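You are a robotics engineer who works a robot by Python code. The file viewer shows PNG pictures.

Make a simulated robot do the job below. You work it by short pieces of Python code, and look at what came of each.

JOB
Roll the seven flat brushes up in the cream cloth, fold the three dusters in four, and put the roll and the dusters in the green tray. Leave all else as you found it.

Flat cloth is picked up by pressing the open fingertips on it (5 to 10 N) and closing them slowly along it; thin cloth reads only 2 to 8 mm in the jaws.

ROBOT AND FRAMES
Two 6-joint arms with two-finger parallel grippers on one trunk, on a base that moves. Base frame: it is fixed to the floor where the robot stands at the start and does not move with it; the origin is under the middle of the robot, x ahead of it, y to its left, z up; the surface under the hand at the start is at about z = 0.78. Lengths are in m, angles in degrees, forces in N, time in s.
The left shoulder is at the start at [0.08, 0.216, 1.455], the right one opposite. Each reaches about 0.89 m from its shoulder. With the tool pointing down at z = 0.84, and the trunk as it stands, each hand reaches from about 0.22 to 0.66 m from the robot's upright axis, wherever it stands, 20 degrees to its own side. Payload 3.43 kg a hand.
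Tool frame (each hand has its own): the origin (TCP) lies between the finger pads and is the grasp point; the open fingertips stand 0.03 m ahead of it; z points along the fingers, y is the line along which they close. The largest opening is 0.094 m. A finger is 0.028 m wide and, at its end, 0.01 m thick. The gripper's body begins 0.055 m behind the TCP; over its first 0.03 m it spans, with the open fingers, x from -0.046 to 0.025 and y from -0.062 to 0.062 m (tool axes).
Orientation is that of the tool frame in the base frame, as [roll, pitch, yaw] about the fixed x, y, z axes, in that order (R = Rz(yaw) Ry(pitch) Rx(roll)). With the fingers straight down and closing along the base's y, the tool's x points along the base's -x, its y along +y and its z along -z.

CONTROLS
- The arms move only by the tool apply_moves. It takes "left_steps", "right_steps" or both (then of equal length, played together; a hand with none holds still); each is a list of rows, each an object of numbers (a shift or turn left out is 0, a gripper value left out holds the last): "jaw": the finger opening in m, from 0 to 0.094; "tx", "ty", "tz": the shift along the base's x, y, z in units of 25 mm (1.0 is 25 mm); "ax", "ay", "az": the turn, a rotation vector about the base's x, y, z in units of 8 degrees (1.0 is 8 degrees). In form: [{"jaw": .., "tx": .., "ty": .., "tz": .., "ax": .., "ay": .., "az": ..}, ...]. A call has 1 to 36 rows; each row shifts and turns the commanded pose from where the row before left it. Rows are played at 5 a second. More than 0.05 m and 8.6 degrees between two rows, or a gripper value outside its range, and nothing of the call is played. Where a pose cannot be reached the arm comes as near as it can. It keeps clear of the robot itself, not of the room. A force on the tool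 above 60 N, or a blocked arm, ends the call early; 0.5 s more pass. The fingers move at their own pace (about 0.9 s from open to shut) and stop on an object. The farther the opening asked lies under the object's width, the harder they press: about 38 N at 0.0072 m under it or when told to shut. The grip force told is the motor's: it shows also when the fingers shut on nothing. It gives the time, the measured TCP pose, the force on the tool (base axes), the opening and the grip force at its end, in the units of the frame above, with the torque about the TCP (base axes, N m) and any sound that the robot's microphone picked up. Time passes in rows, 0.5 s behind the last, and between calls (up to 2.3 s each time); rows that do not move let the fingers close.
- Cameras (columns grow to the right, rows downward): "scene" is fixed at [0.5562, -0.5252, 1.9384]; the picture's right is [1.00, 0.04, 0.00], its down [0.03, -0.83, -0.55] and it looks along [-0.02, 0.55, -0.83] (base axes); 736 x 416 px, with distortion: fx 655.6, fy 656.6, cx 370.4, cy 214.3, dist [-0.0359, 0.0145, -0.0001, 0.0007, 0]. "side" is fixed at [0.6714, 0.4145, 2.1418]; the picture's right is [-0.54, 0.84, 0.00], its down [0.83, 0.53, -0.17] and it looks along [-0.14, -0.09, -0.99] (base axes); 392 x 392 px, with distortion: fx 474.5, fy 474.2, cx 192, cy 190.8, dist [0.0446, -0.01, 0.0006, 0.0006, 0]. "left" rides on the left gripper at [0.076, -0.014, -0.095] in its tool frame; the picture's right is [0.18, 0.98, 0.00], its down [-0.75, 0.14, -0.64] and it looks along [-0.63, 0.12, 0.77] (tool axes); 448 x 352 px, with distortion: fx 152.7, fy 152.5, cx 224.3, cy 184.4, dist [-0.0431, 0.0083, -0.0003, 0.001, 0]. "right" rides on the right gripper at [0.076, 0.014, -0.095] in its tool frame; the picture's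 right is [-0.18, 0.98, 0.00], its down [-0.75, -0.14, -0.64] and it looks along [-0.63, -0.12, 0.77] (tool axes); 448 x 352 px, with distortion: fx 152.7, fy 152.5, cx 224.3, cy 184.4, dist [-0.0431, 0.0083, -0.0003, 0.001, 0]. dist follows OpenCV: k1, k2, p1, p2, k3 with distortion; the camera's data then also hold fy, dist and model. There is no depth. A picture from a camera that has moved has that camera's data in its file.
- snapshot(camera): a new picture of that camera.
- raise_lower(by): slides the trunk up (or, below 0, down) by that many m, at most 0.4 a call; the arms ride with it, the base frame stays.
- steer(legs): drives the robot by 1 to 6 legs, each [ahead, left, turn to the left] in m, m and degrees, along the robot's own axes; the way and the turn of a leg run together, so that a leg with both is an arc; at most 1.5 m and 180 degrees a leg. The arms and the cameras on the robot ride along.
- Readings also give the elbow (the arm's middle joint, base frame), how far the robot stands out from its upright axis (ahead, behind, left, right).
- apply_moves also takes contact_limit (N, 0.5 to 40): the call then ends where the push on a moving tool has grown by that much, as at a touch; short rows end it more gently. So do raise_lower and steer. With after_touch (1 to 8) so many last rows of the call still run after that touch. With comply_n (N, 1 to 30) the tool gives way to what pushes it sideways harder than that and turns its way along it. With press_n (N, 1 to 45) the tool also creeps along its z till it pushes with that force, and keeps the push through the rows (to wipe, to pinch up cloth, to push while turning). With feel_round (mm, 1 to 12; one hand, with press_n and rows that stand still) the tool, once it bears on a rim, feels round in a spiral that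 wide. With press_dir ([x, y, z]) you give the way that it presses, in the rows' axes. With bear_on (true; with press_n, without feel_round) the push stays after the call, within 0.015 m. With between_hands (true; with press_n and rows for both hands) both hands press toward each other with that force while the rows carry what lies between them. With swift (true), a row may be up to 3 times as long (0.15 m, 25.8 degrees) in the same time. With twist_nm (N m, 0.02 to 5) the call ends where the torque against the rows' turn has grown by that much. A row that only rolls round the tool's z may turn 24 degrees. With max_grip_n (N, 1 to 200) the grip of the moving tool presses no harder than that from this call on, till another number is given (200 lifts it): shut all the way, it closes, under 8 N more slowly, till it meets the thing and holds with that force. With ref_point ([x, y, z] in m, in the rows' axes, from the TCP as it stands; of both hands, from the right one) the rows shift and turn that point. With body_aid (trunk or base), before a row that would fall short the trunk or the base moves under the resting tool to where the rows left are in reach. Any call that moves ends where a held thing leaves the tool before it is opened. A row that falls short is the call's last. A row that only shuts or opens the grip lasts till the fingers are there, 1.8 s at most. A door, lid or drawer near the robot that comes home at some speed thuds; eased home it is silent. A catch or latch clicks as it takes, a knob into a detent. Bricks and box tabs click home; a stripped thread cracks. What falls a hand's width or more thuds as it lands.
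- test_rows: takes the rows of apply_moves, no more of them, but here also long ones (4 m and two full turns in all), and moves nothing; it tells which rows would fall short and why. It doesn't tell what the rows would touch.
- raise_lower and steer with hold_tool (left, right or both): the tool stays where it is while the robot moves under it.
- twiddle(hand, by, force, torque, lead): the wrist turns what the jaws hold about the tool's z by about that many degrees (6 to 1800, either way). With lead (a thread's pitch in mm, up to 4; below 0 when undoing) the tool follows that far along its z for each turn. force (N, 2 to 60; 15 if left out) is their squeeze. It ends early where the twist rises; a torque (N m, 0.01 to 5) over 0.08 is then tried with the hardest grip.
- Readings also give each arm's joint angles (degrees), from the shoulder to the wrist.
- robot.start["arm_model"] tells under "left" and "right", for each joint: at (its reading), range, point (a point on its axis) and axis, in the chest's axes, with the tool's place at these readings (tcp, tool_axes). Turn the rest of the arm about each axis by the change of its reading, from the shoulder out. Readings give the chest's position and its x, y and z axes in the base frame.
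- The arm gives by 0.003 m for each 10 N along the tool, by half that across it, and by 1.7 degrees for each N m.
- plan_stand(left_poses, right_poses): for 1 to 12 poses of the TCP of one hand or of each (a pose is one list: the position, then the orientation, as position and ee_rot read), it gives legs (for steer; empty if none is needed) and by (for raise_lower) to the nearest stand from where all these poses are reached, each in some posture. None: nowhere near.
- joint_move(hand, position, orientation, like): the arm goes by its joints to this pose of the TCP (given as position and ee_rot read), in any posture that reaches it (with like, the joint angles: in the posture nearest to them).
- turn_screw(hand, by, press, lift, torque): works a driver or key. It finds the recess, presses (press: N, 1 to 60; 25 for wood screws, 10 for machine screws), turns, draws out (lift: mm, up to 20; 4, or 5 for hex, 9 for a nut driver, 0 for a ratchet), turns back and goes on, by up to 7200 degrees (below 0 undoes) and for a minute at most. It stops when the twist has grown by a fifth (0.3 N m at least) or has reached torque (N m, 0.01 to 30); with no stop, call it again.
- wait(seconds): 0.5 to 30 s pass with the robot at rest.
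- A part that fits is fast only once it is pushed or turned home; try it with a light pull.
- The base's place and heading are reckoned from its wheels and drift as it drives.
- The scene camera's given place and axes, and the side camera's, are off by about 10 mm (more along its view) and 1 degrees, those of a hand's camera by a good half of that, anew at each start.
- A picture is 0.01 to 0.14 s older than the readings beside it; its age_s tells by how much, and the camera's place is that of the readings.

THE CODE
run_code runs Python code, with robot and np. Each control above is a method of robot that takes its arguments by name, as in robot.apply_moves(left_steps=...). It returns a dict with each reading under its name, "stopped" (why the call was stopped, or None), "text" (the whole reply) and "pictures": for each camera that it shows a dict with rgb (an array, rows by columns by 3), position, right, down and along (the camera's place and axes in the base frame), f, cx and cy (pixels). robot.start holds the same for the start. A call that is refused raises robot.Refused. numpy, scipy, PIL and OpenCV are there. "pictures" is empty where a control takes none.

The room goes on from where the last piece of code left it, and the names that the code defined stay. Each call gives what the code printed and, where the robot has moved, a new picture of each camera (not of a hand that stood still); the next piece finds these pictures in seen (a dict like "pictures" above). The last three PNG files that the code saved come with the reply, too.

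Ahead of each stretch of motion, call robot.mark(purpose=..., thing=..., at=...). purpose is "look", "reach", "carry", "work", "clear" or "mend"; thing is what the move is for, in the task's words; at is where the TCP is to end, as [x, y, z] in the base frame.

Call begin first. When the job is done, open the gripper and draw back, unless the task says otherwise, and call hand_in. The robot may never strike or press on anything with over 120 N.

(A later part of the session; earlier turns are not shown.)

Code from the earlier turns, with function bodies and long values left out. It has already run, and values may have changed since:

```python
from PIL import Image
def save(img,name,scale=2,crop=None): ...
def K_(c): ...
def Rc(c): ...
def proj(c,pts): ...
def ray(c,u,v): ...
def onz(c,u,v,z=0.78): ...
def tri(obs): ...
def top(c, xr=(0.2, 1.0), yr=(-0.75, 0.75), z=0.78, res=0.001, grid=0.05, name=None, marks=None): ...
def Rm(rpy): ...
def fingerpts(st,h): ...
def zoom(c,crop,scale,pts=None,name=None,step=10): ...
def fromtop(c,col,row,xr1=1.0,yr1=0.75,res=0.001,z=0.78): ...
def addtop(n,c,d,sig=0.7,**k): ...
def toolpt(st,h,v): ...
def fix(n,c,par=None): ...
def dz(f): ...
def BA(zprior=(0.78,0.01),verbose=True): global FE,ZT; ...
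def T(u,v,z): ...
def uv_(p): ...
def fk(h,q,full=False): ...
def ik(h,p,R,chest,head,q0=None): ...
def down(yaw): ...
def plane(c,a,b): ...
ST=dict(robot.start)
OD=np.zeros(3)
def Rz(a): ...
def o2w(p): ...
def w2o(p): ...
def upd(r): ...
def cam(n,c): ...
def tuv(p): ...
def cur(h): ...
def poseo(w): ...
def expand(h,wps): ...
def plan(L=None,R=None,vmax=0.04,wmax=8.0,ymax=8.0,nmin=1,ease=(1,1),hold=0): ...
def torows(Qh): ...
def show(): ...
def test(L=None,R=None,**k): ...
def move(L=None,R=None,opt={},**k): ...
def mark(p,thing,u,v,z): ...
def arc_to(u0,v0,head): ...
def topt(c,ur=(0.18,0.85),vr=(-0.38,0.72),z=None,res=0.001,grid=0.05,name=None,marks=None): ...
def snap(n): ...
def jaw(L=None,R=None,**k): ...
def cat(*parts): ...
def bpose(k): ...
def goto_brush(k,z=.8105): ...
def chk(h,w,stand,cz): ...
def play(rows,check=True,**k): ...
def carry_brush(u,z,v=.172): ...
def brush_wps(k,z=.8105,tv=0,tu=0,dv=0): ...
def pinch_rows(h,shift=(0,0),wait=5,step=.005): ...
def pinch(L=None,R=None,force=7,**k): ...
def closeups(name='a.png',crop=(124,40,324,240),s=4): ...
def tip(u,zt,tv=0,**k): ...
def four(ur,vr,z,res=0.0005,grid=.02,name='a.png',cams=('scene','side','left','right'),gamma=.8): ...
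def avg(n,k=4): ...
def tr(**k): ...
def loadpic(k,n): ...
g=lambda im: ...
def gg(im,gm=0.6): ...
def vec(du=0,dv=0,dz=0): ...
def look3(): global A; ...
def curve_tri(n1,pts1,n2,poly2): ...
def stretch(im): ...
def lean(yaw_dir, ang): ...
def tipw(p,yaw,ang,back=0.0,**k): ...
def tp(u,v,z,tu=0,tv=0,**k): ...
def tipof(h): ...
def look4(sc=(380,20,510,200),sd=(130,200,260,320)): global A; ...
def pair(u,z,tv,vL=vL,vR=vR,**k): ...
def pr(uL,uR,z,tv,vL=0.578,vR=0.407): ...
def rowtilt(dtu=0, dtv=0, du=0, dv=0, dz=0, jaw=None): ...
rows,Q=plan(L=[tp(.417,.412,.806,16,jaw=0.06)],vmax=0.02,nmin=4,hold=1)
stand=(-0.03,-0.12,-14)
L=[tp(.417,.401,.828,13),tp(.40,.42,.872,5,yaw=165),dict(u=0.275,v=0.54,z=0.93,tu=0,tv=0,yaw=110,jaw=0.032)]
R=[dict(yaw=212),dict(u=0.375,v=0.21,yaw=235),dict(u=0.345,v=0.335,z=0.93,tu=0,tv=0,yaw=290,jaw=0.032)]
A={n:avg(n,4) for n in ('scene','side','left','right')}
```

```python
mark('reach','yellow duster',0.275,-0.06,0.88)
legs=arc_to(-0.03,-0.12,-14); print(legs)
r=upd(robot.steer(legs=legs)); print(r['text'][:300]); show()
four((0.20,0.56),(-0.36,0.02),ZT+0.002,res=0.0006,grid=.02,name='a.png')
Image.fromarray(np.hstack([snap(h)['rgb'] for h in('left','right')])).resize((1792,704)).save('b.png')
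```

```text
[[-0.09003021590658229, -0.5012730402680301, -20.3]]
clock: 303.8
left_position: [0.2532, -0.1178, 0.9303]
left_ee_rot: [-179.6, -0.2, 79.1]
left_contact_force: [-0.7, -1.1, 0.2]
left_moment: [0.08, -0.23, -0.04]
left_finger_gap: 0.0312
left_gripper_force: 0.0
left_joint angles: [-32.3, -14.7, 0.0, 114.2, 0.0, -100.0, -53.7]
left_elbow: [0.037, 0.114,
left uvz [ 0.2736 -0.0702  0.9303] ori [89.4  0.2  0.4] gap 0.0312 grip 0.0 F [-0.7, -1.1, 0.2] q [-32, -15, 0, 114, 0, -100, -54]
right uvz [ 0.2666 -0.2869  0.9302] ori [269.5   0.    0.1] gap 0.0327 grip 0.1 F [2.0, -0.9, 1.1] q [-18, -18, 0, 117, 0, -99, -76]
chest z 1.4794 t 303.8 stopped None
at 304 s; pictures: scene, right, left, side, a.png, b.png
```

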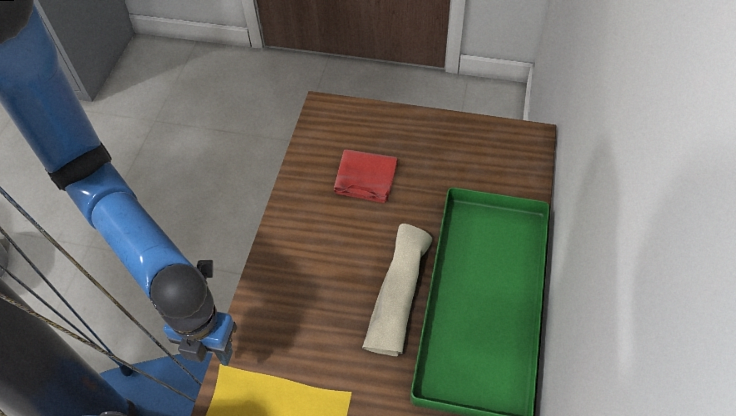

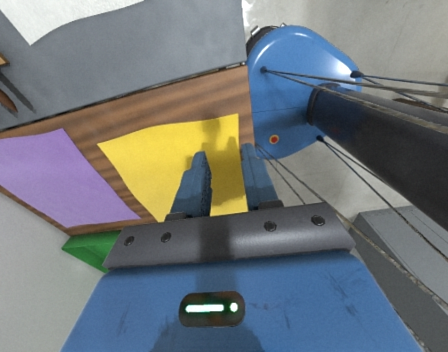

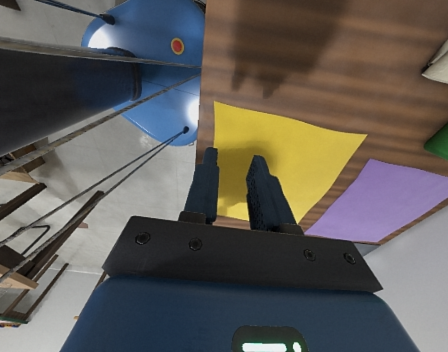

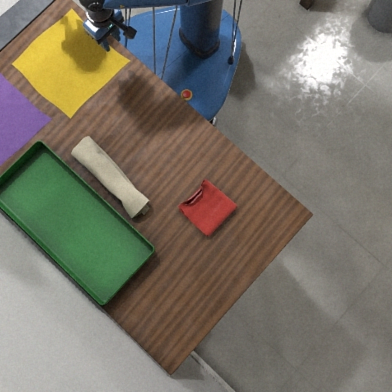

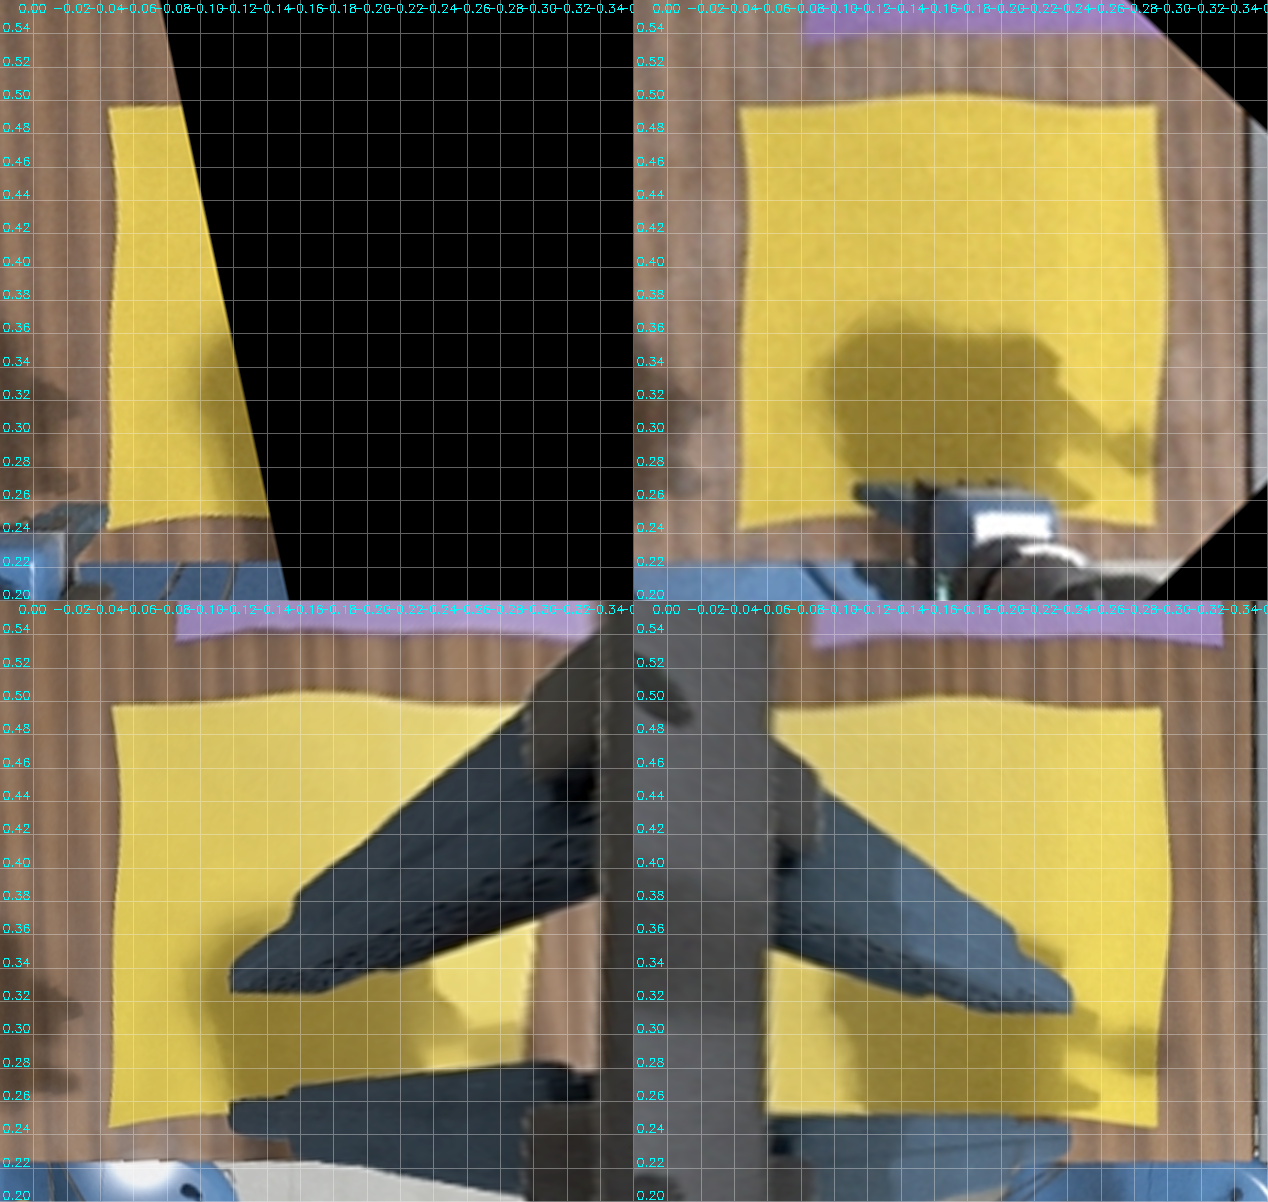

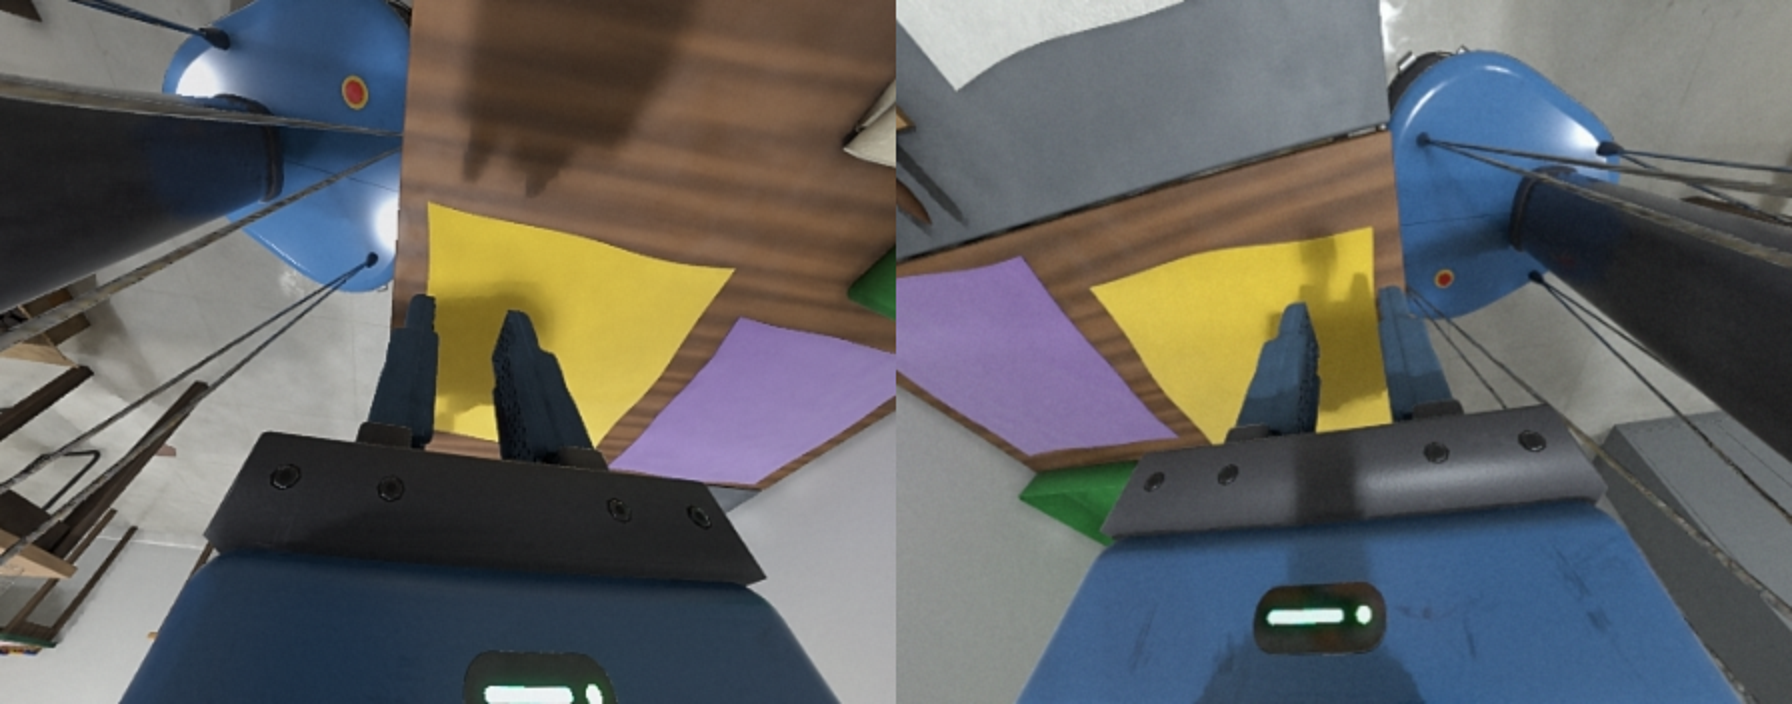

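```python
OD[:2]+=T(-0.001,0.0025,0)[:2]
mark('reach','yellow duster',0.2705,-0.06,0.817)
upd(robot.raise_lower(by=-0.05))
move([dict(u=0.2705,v=-0.060,z=0.835,yaw=90,tu=0,tv=0,jaw=0.032),dict(z=0.817)],[dict(u=0.2695,v=-0.275,z=0.835,yaw=270,tu=0,tv=0,jaw=0.032),dict(z=0.817)]); show()
ims=[topt(snap('left'),ur=(0.22,0.34),vr=(-0.12,-0.02),z=ZT+0.003,res=0.0002,grid=.01),topt(snap('right'),ur=(0.22,0.34),vr=(-0.32,-0.22),z=ZT+0.003,res=0.0002,grid=.01)]
Image.fromarray(np.hstack(ims)).save('a.png')
```

```text
left uvz [ 0.2709 -0.0598  0.8167] ori [90.  -0.1  0.2] gap 0.0312 grip 0.0 F [-0.4, 0.2, 1.1] q [-31, -15, 0, 103, 0, -88, -55]
right uvz [ 0.2698 -0.2746  0.8167] ori [270.   -0.    0.1] gap 0.0327 grip 0.0 F [0.0, -0.9, 0.9] q [-20, -16, 0, 104, 0, -88, -74]
chest z 1.4296 t 305.8 stopped None
at 306 s; pictures: scene, right, left, side, a.png
```

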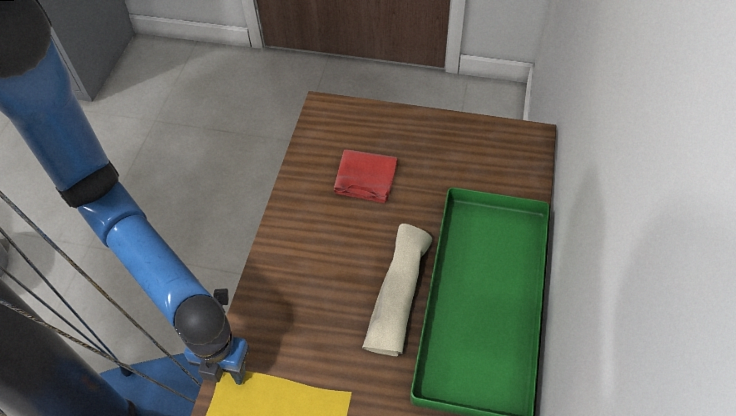

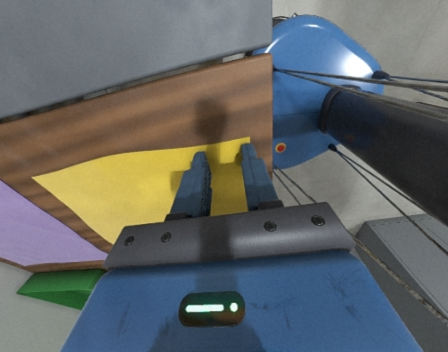

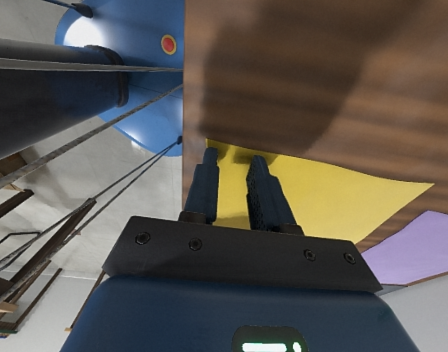

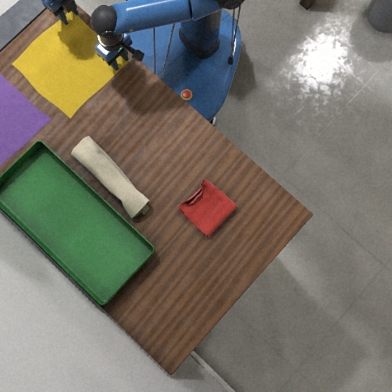

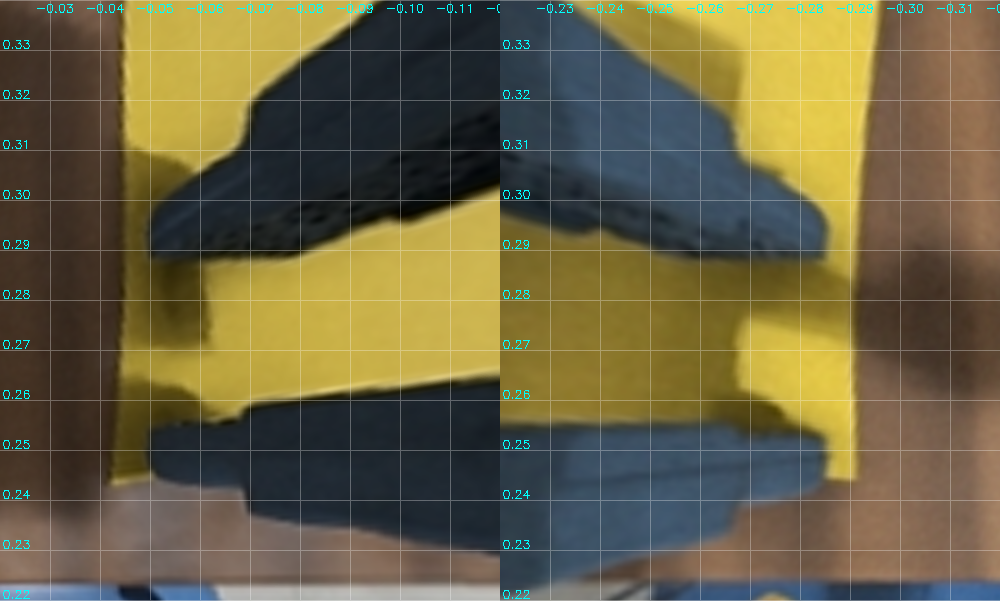

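```python
pinch((0,0),(0,0),force=8,wait=4); show()
four((0.20,0.56),(-0.36,0.02),ZT+0.002,res=0.0006,grid=.02,name='a.png')
closeups('b.png',crop=(144,100,304,220),s=5)
```

```text
left uvz [ 0.2704 -0.0602  0.8116] ori [90.  -0.1 -0.2] gap 0.0023 grip 37.9 F [-0.9, 1.0, 7.9] q [-31, -15, 0, 102, 0, -87, -54]
right uvz [ 0.2692 -0.2744  0.8116] ori [270.   -0.1  -0.1] gap 0.003 grip 4.3 F [1.8, 0.1, 8.2] q [-20, -16, 0, 103, 0, -87, -74]
chest z 1.4296 t 315.3 stopped None
at 315 s; pictures: scene, right, left, side, a.png, b.png
```

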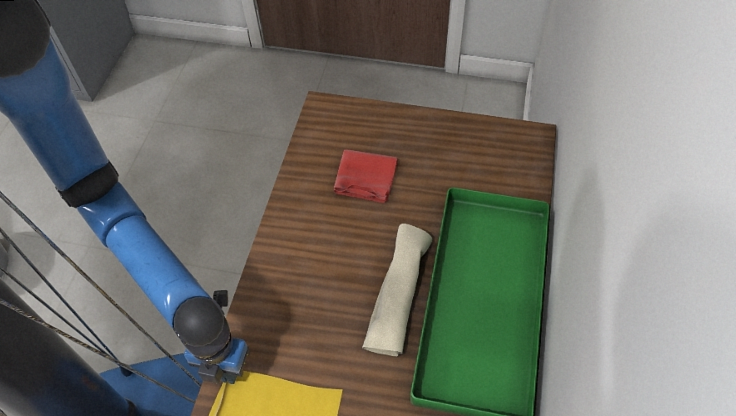

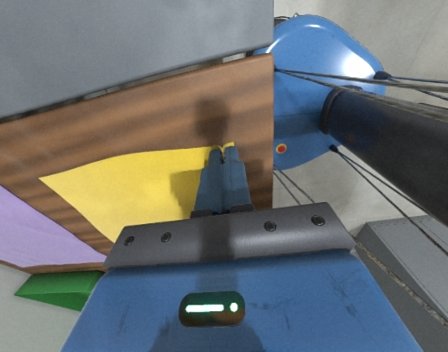

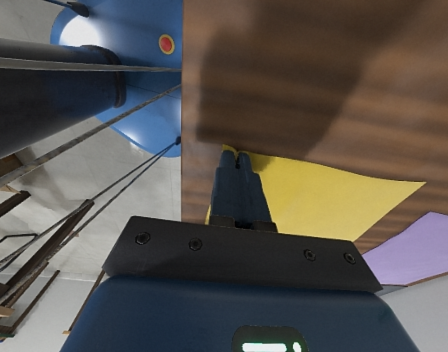

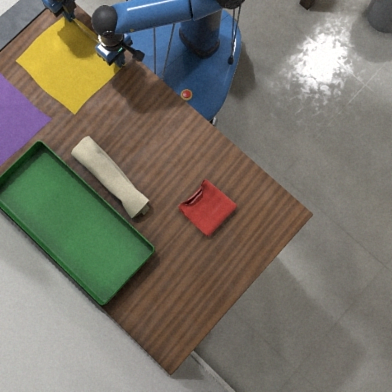

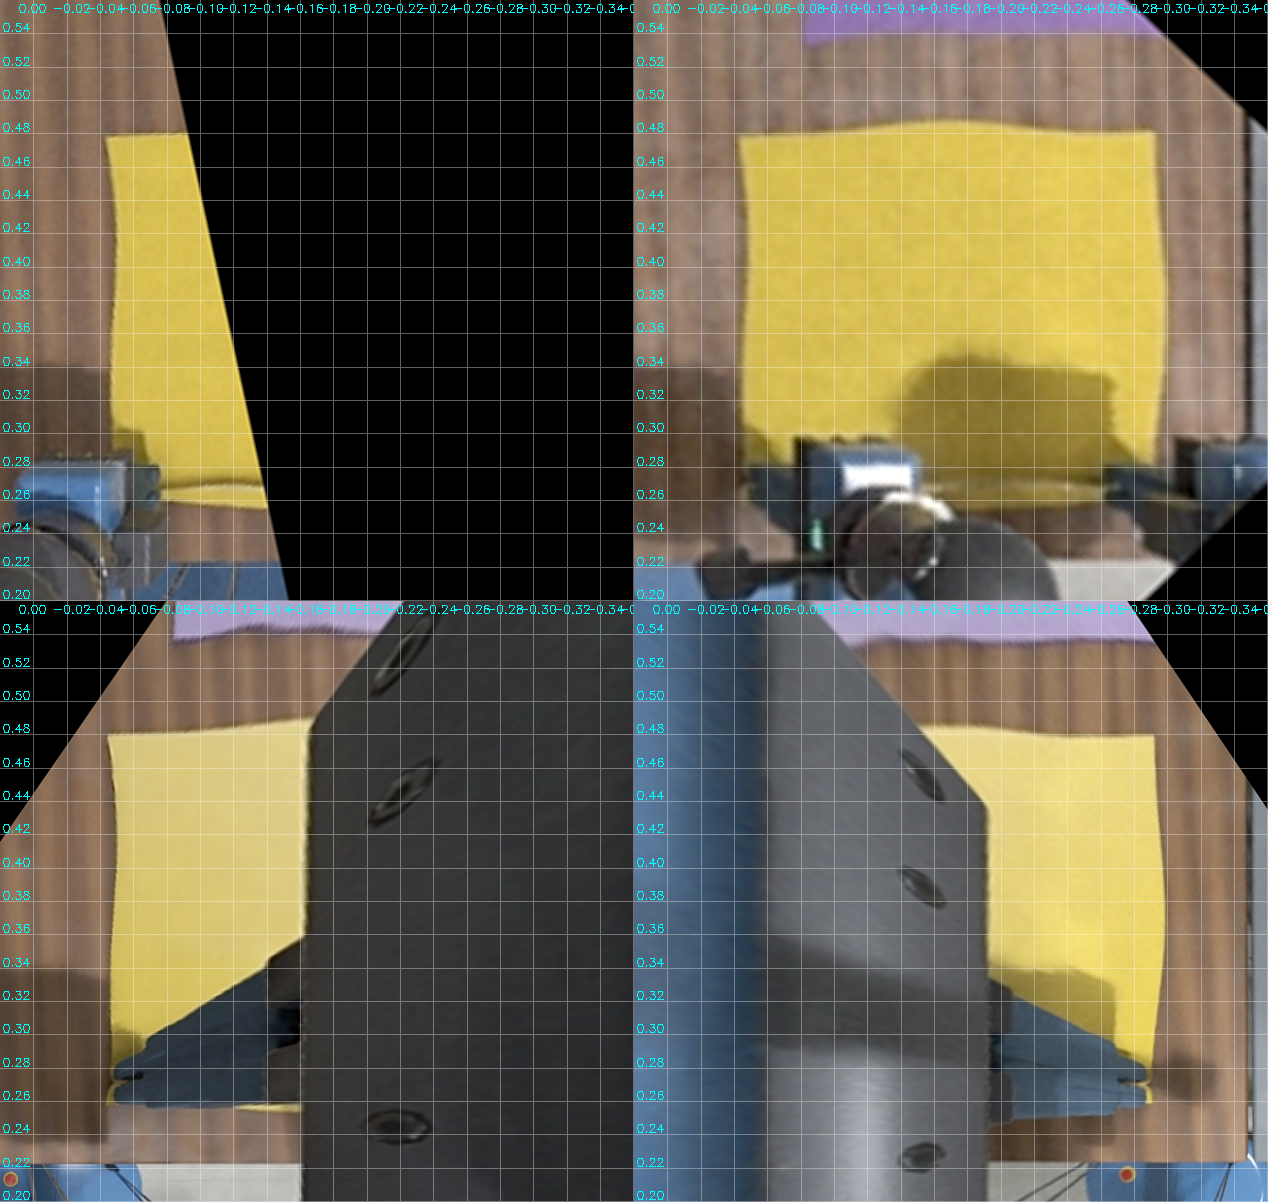

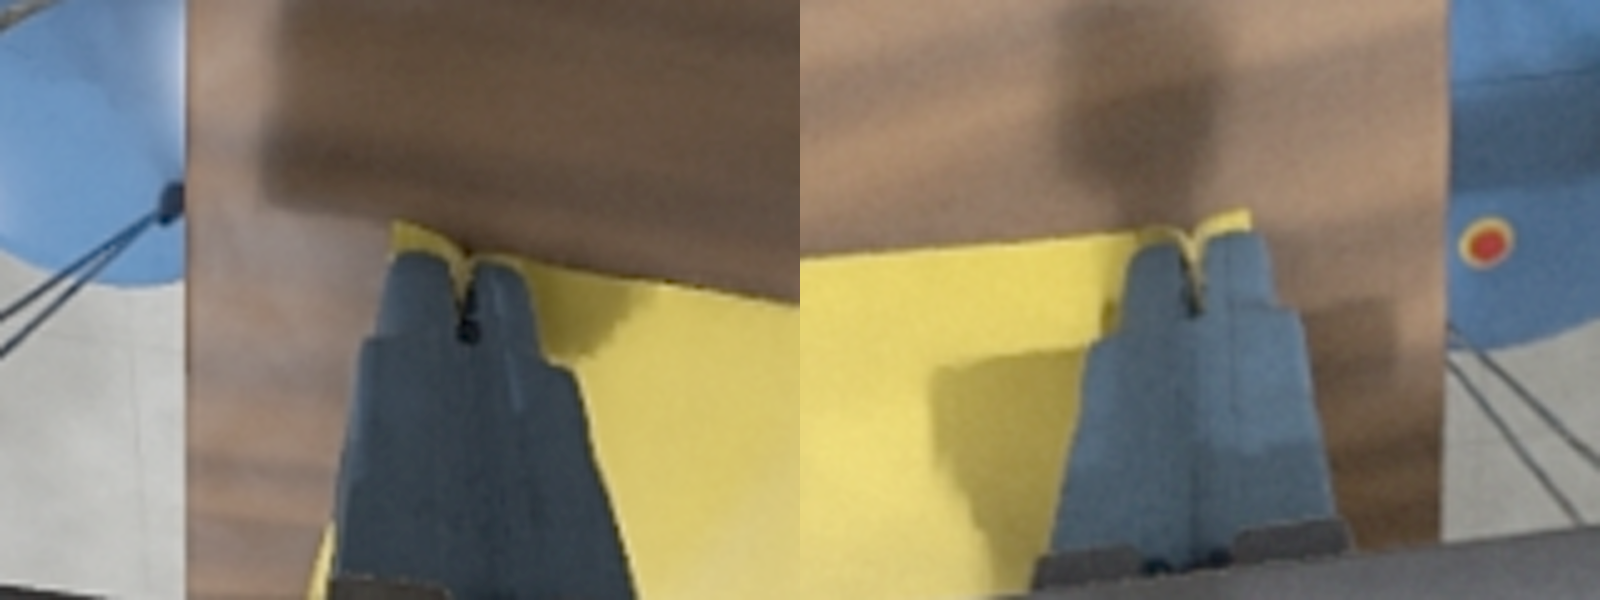

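```python
def arc2(pts,vL,vR,dL=0,dR=0):
    return [tp(u+dL,vL,z,0,tv) for u,z,tv in pts],[tp(u+dR,vR,z,0,tv) for u,z,tv in pts]
L,R=arc2([(.276,.805,0),(.302,.844,0),(.35,.864,4),(.40,.85,10),(.428,.821,15),(.437,.797,17)],-0.0605,-0.274)
mark('work','yellow duster',L[-1]['u'],L[-1]['v'],L[-1]['z'])
move(L,R,vmax=0.024); show()
four((0.30,0.54),(-0.36,0.02),ZT+0.008,res=0.0006,grid=.02,name='a.png')
closeups('b.png',crop=(104,80,344,240),s=3)
```

```text
left uvz [ 0.4455 -0.0606  0.8228] ori [89.8  0.3 17.4] gap 0.0023 grip 38.5 F [-1.8, -2.0, 0.5] q [-14, 20, 0, 61, 5, -98, -72]
right uvz [ 0.4453 -0.2747  0.8238] ori [270.    0.1  17. ] gap 0.003 grip 4.2 F [-0.7, -0.4, 2.0] q [-13, 23, 0, 57, 2, -97, -82]
chest z 1.4296 t 318.4 stopped None
at 319 s; pictures: scene, right, left, side, a.png, b.png
```

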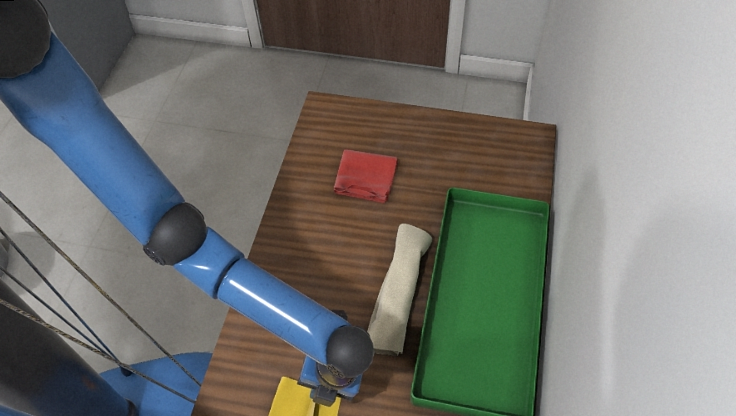

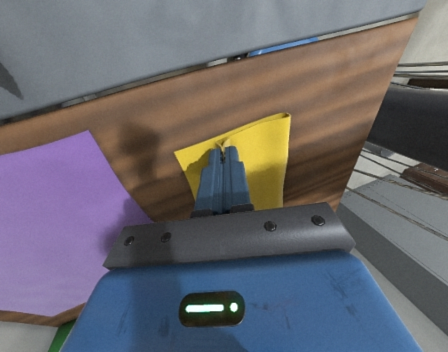

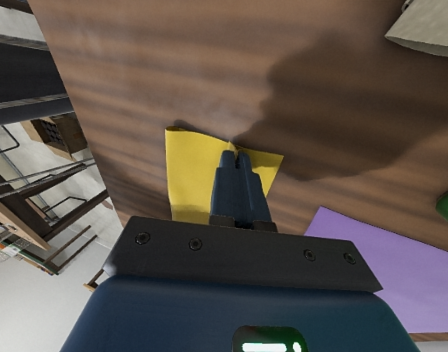

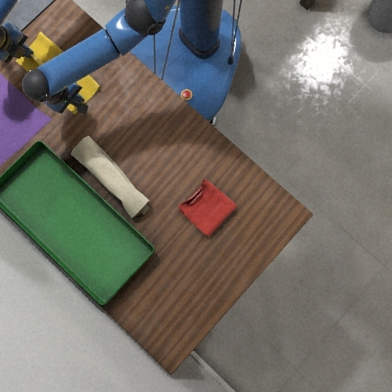

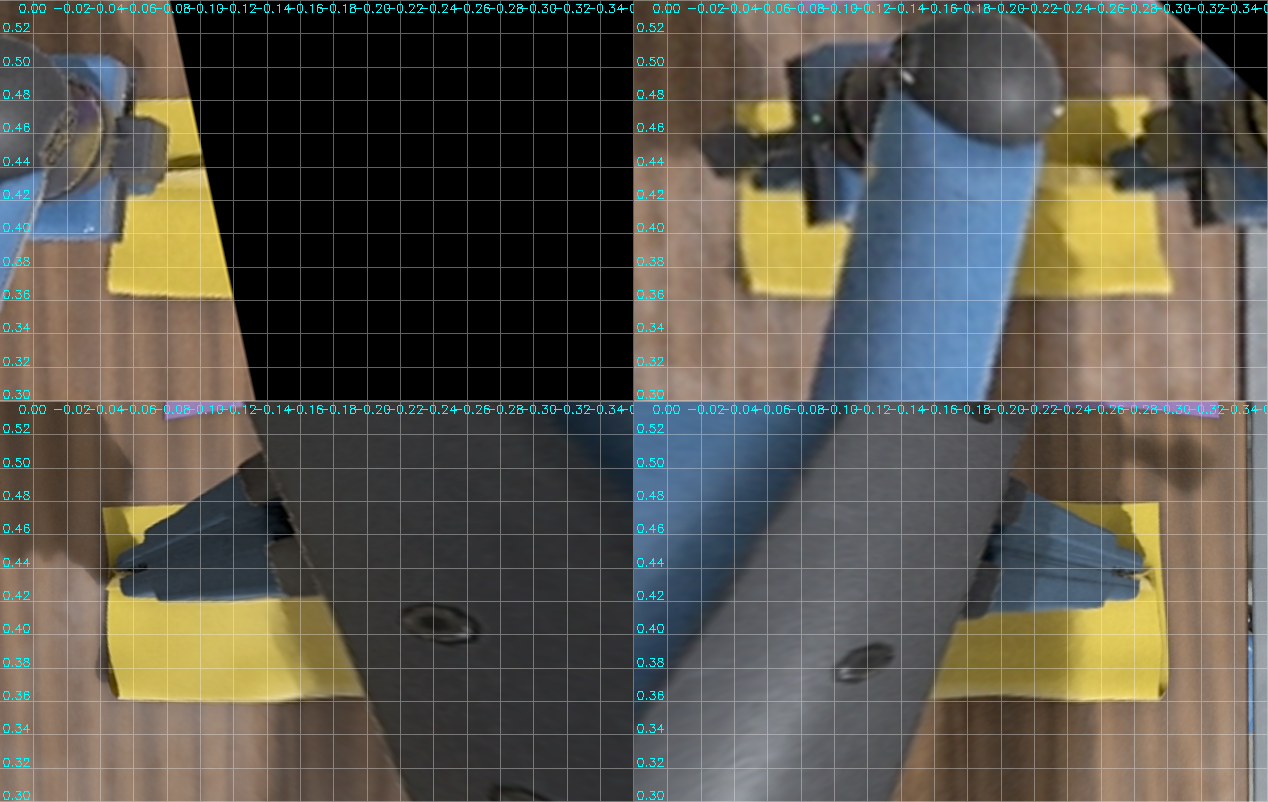

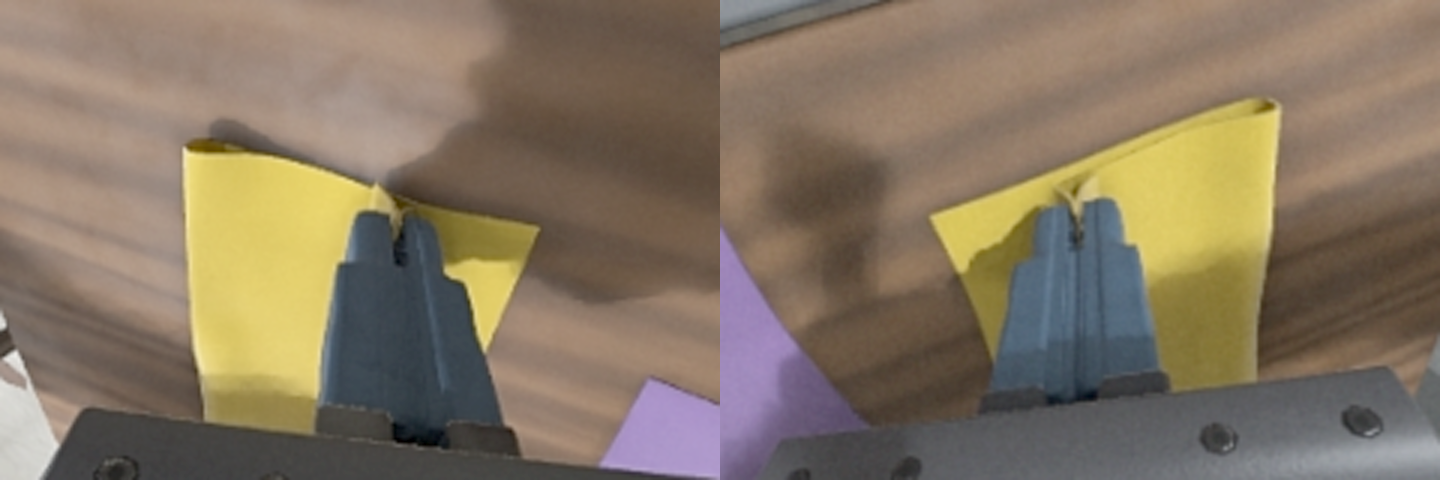

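```python
mark('clear','yellow duster',0.455,-0.06,0.84)
rows,Q=plan([tp(.447,-.0605,.805,0,12,jaw=0.066)],[tp(.447,-.274,.805,0,12,jaw=0.066)],vmax=0.02,nmin=5,hold=1)
play(rows); show()
closeups('b.png',crop=(104,80,344,240),s=3)
```

```text
left uvz [ 0.4531 -0.0607  0.8339] ori [89.8 -0.3 12.1] gap 0.0661 grip 0.0 F [-0.7, -0.8, 0.1] q [-14, 17, 0, 68, 4, -97, -71]
right uvz [ 0.4535 -0.2737  0.8341] ori [270.1  -0.   12.1] gap 0.0665 grip 0.1 F [0.1, 0.9, 1.6] q [-13, 20, 0, 64, 2, -96, -82]
chest z 1.4296 t 319.8 stopped None
at 320 s; pictures: scene, right, left, side, b.png
```

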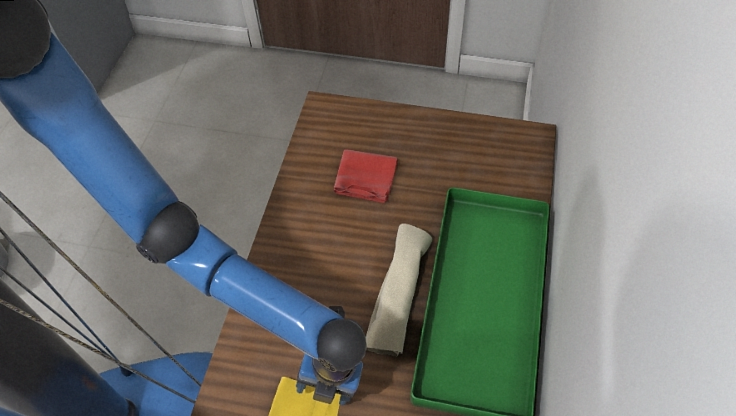

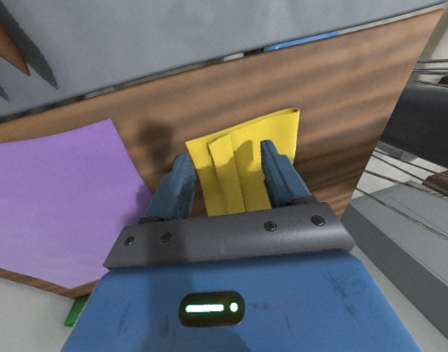

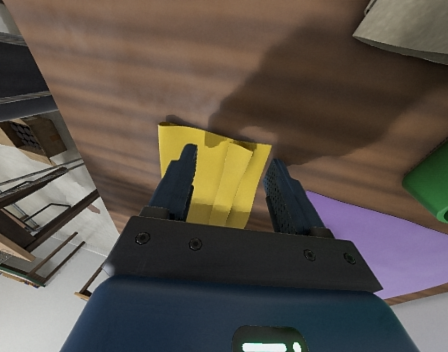

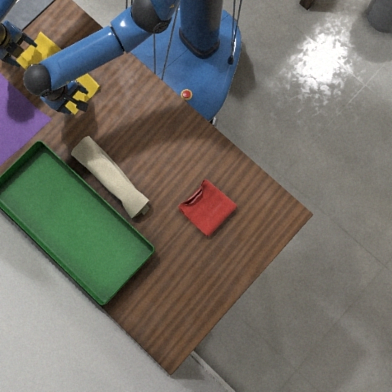

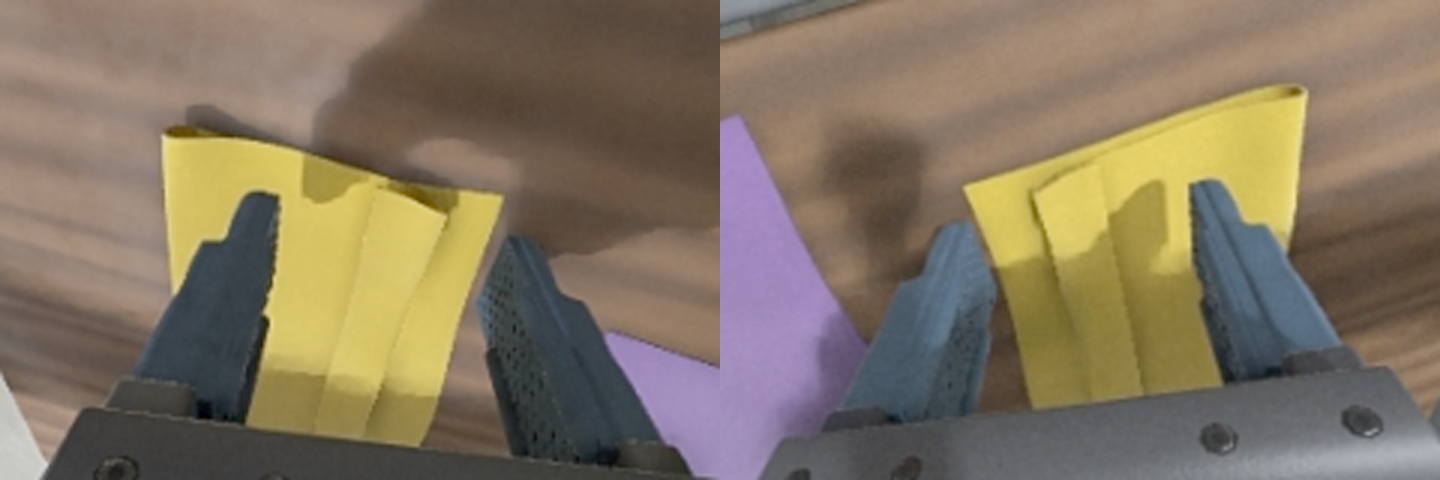

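```python
A={n:avg(n,6) for n in ('scene','side','left','right')}
Image.fromarray(np.hstack([gg(zoom(A['left'],(200,120,290,200),9,step=10),1.2),gg(zoom(A['right'],(180,115,270,195),9,step=10),1.2)])).save('b.png')
Image.fromarray(gg(zoom(A['scene'],(265,360,355,416),12,step=10),1.1)).save('a.png')
four((0.34,0.50),(-0.32,-0.02),ZT+0.008,res=0.0004,grid=.01,name='c.png',gamma=1.1)
```

```text
at 320 s; pictures: b.png, a.png, c.png
```

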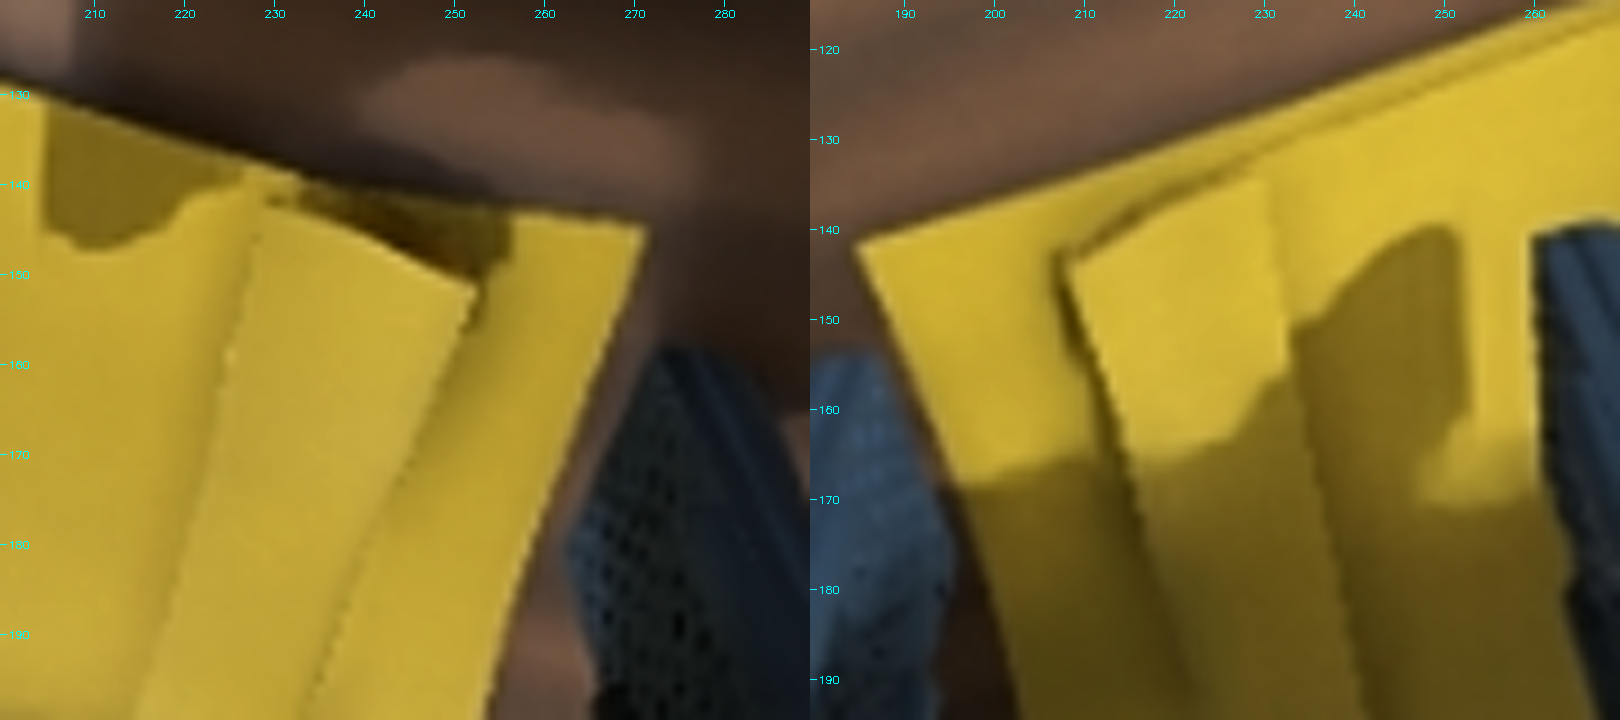

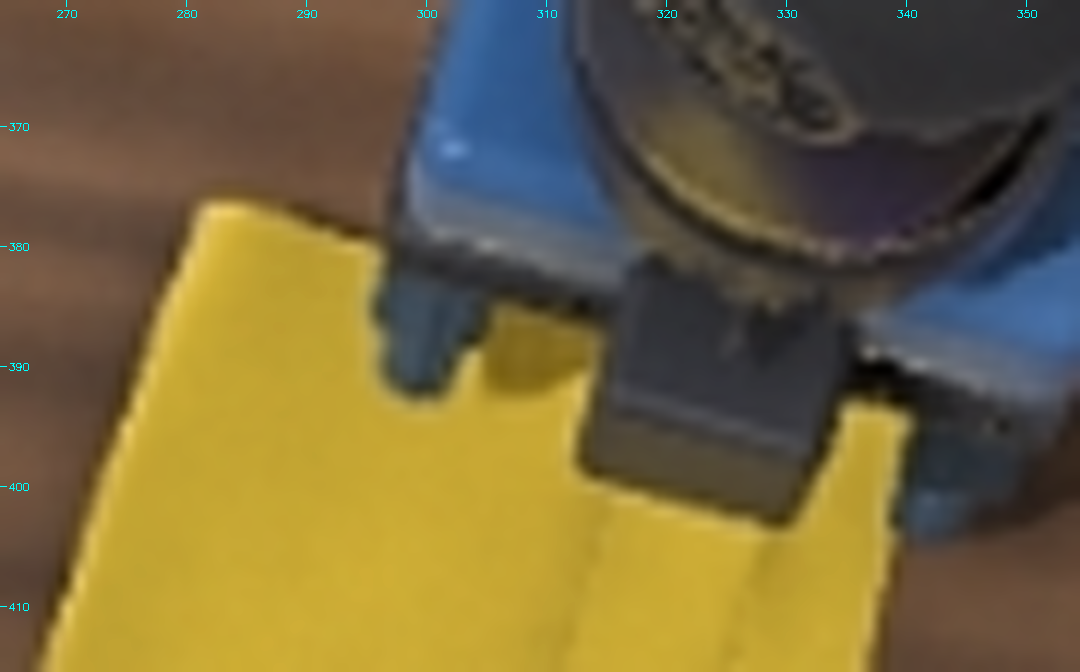

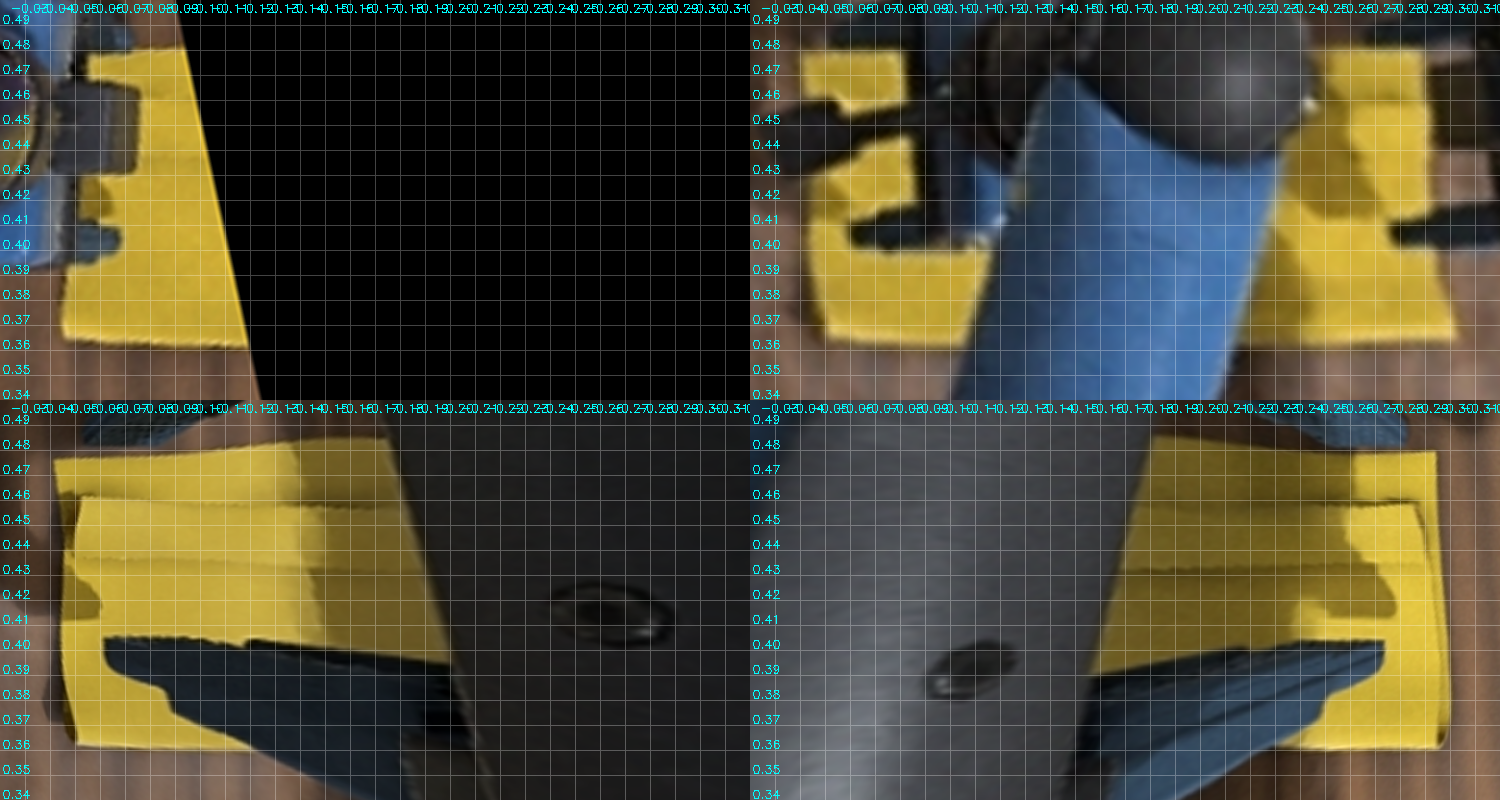

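```python
def nearf(u,v,z,tv,g=0.066):
    a=np.radians(tv); return tp(u+g/2*np.cos(a),v,z-g/2*np.sin(a),0,tv,jaw=g)
mark('mend','yellow duster',0.47,-0.06,0.83)
pts=[(.428,.795,-5),(.430,.7845,-5),(.438,.7845,-5),(.444,.793,-5)]
move([nearf(u+.001,-.060,z,tv) for u,z,tv in pts[:2]],[nearf(u-.001,-.274,z,tv) for u,z,tv in pts[:2]],vmax=0.015); show()
closeups('a.png',crop=(154,110,294,210),s=5)
move([nearf(u+.001,-.060,z,tv) for u,z,tv in pts[2:]],[nearf(u-.001,-.274,z,tv) for u,z,tv in pts[2:]],vmax=0.005); show()
closeups('b.png',crop=(154,110,294,210),s=5)
```

```text
left uvz [ 0.4619 -0.0596  0.8175] ori [90.   0.  -5.3] gap 0.0661 grip 0.0 F [-0.8, -0.2, 0.1] q [-17, 9, 0, 78, -2, -82, -68]
right uvz [ 0.4599 -0.2734  0.8176] ori [270.   -0.1  -4.8] gap 0.0665 grip 0.0 F [0.8, -0.5, 0.6] q [-14, 11, 0, 75, -1, -81, -80]
chest z 1.4296 t 321.3 stopped None
left uvz [ 0.4755 -0.0602  0.826 ] ori [90.  -0.1 -4.8] gap 0.0661 grip 0.1 F [-0.7, -0.6, -1.2] q [-16, 11, 0, 76, -2, -83, -69]
right uvz [ 0.4734 -0.2746  0.8248] ori [270.    0.   -5.2] gap 0.0665 grip 0.1 F [-0.1, -1.1, 1.1] q [-14, 13, 0, 74, -1, -82, -81]
chest z 1.4296 t 322.9 stopped None
at 323 s; pictures: scene, right, left, side, a.png, b.png
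```

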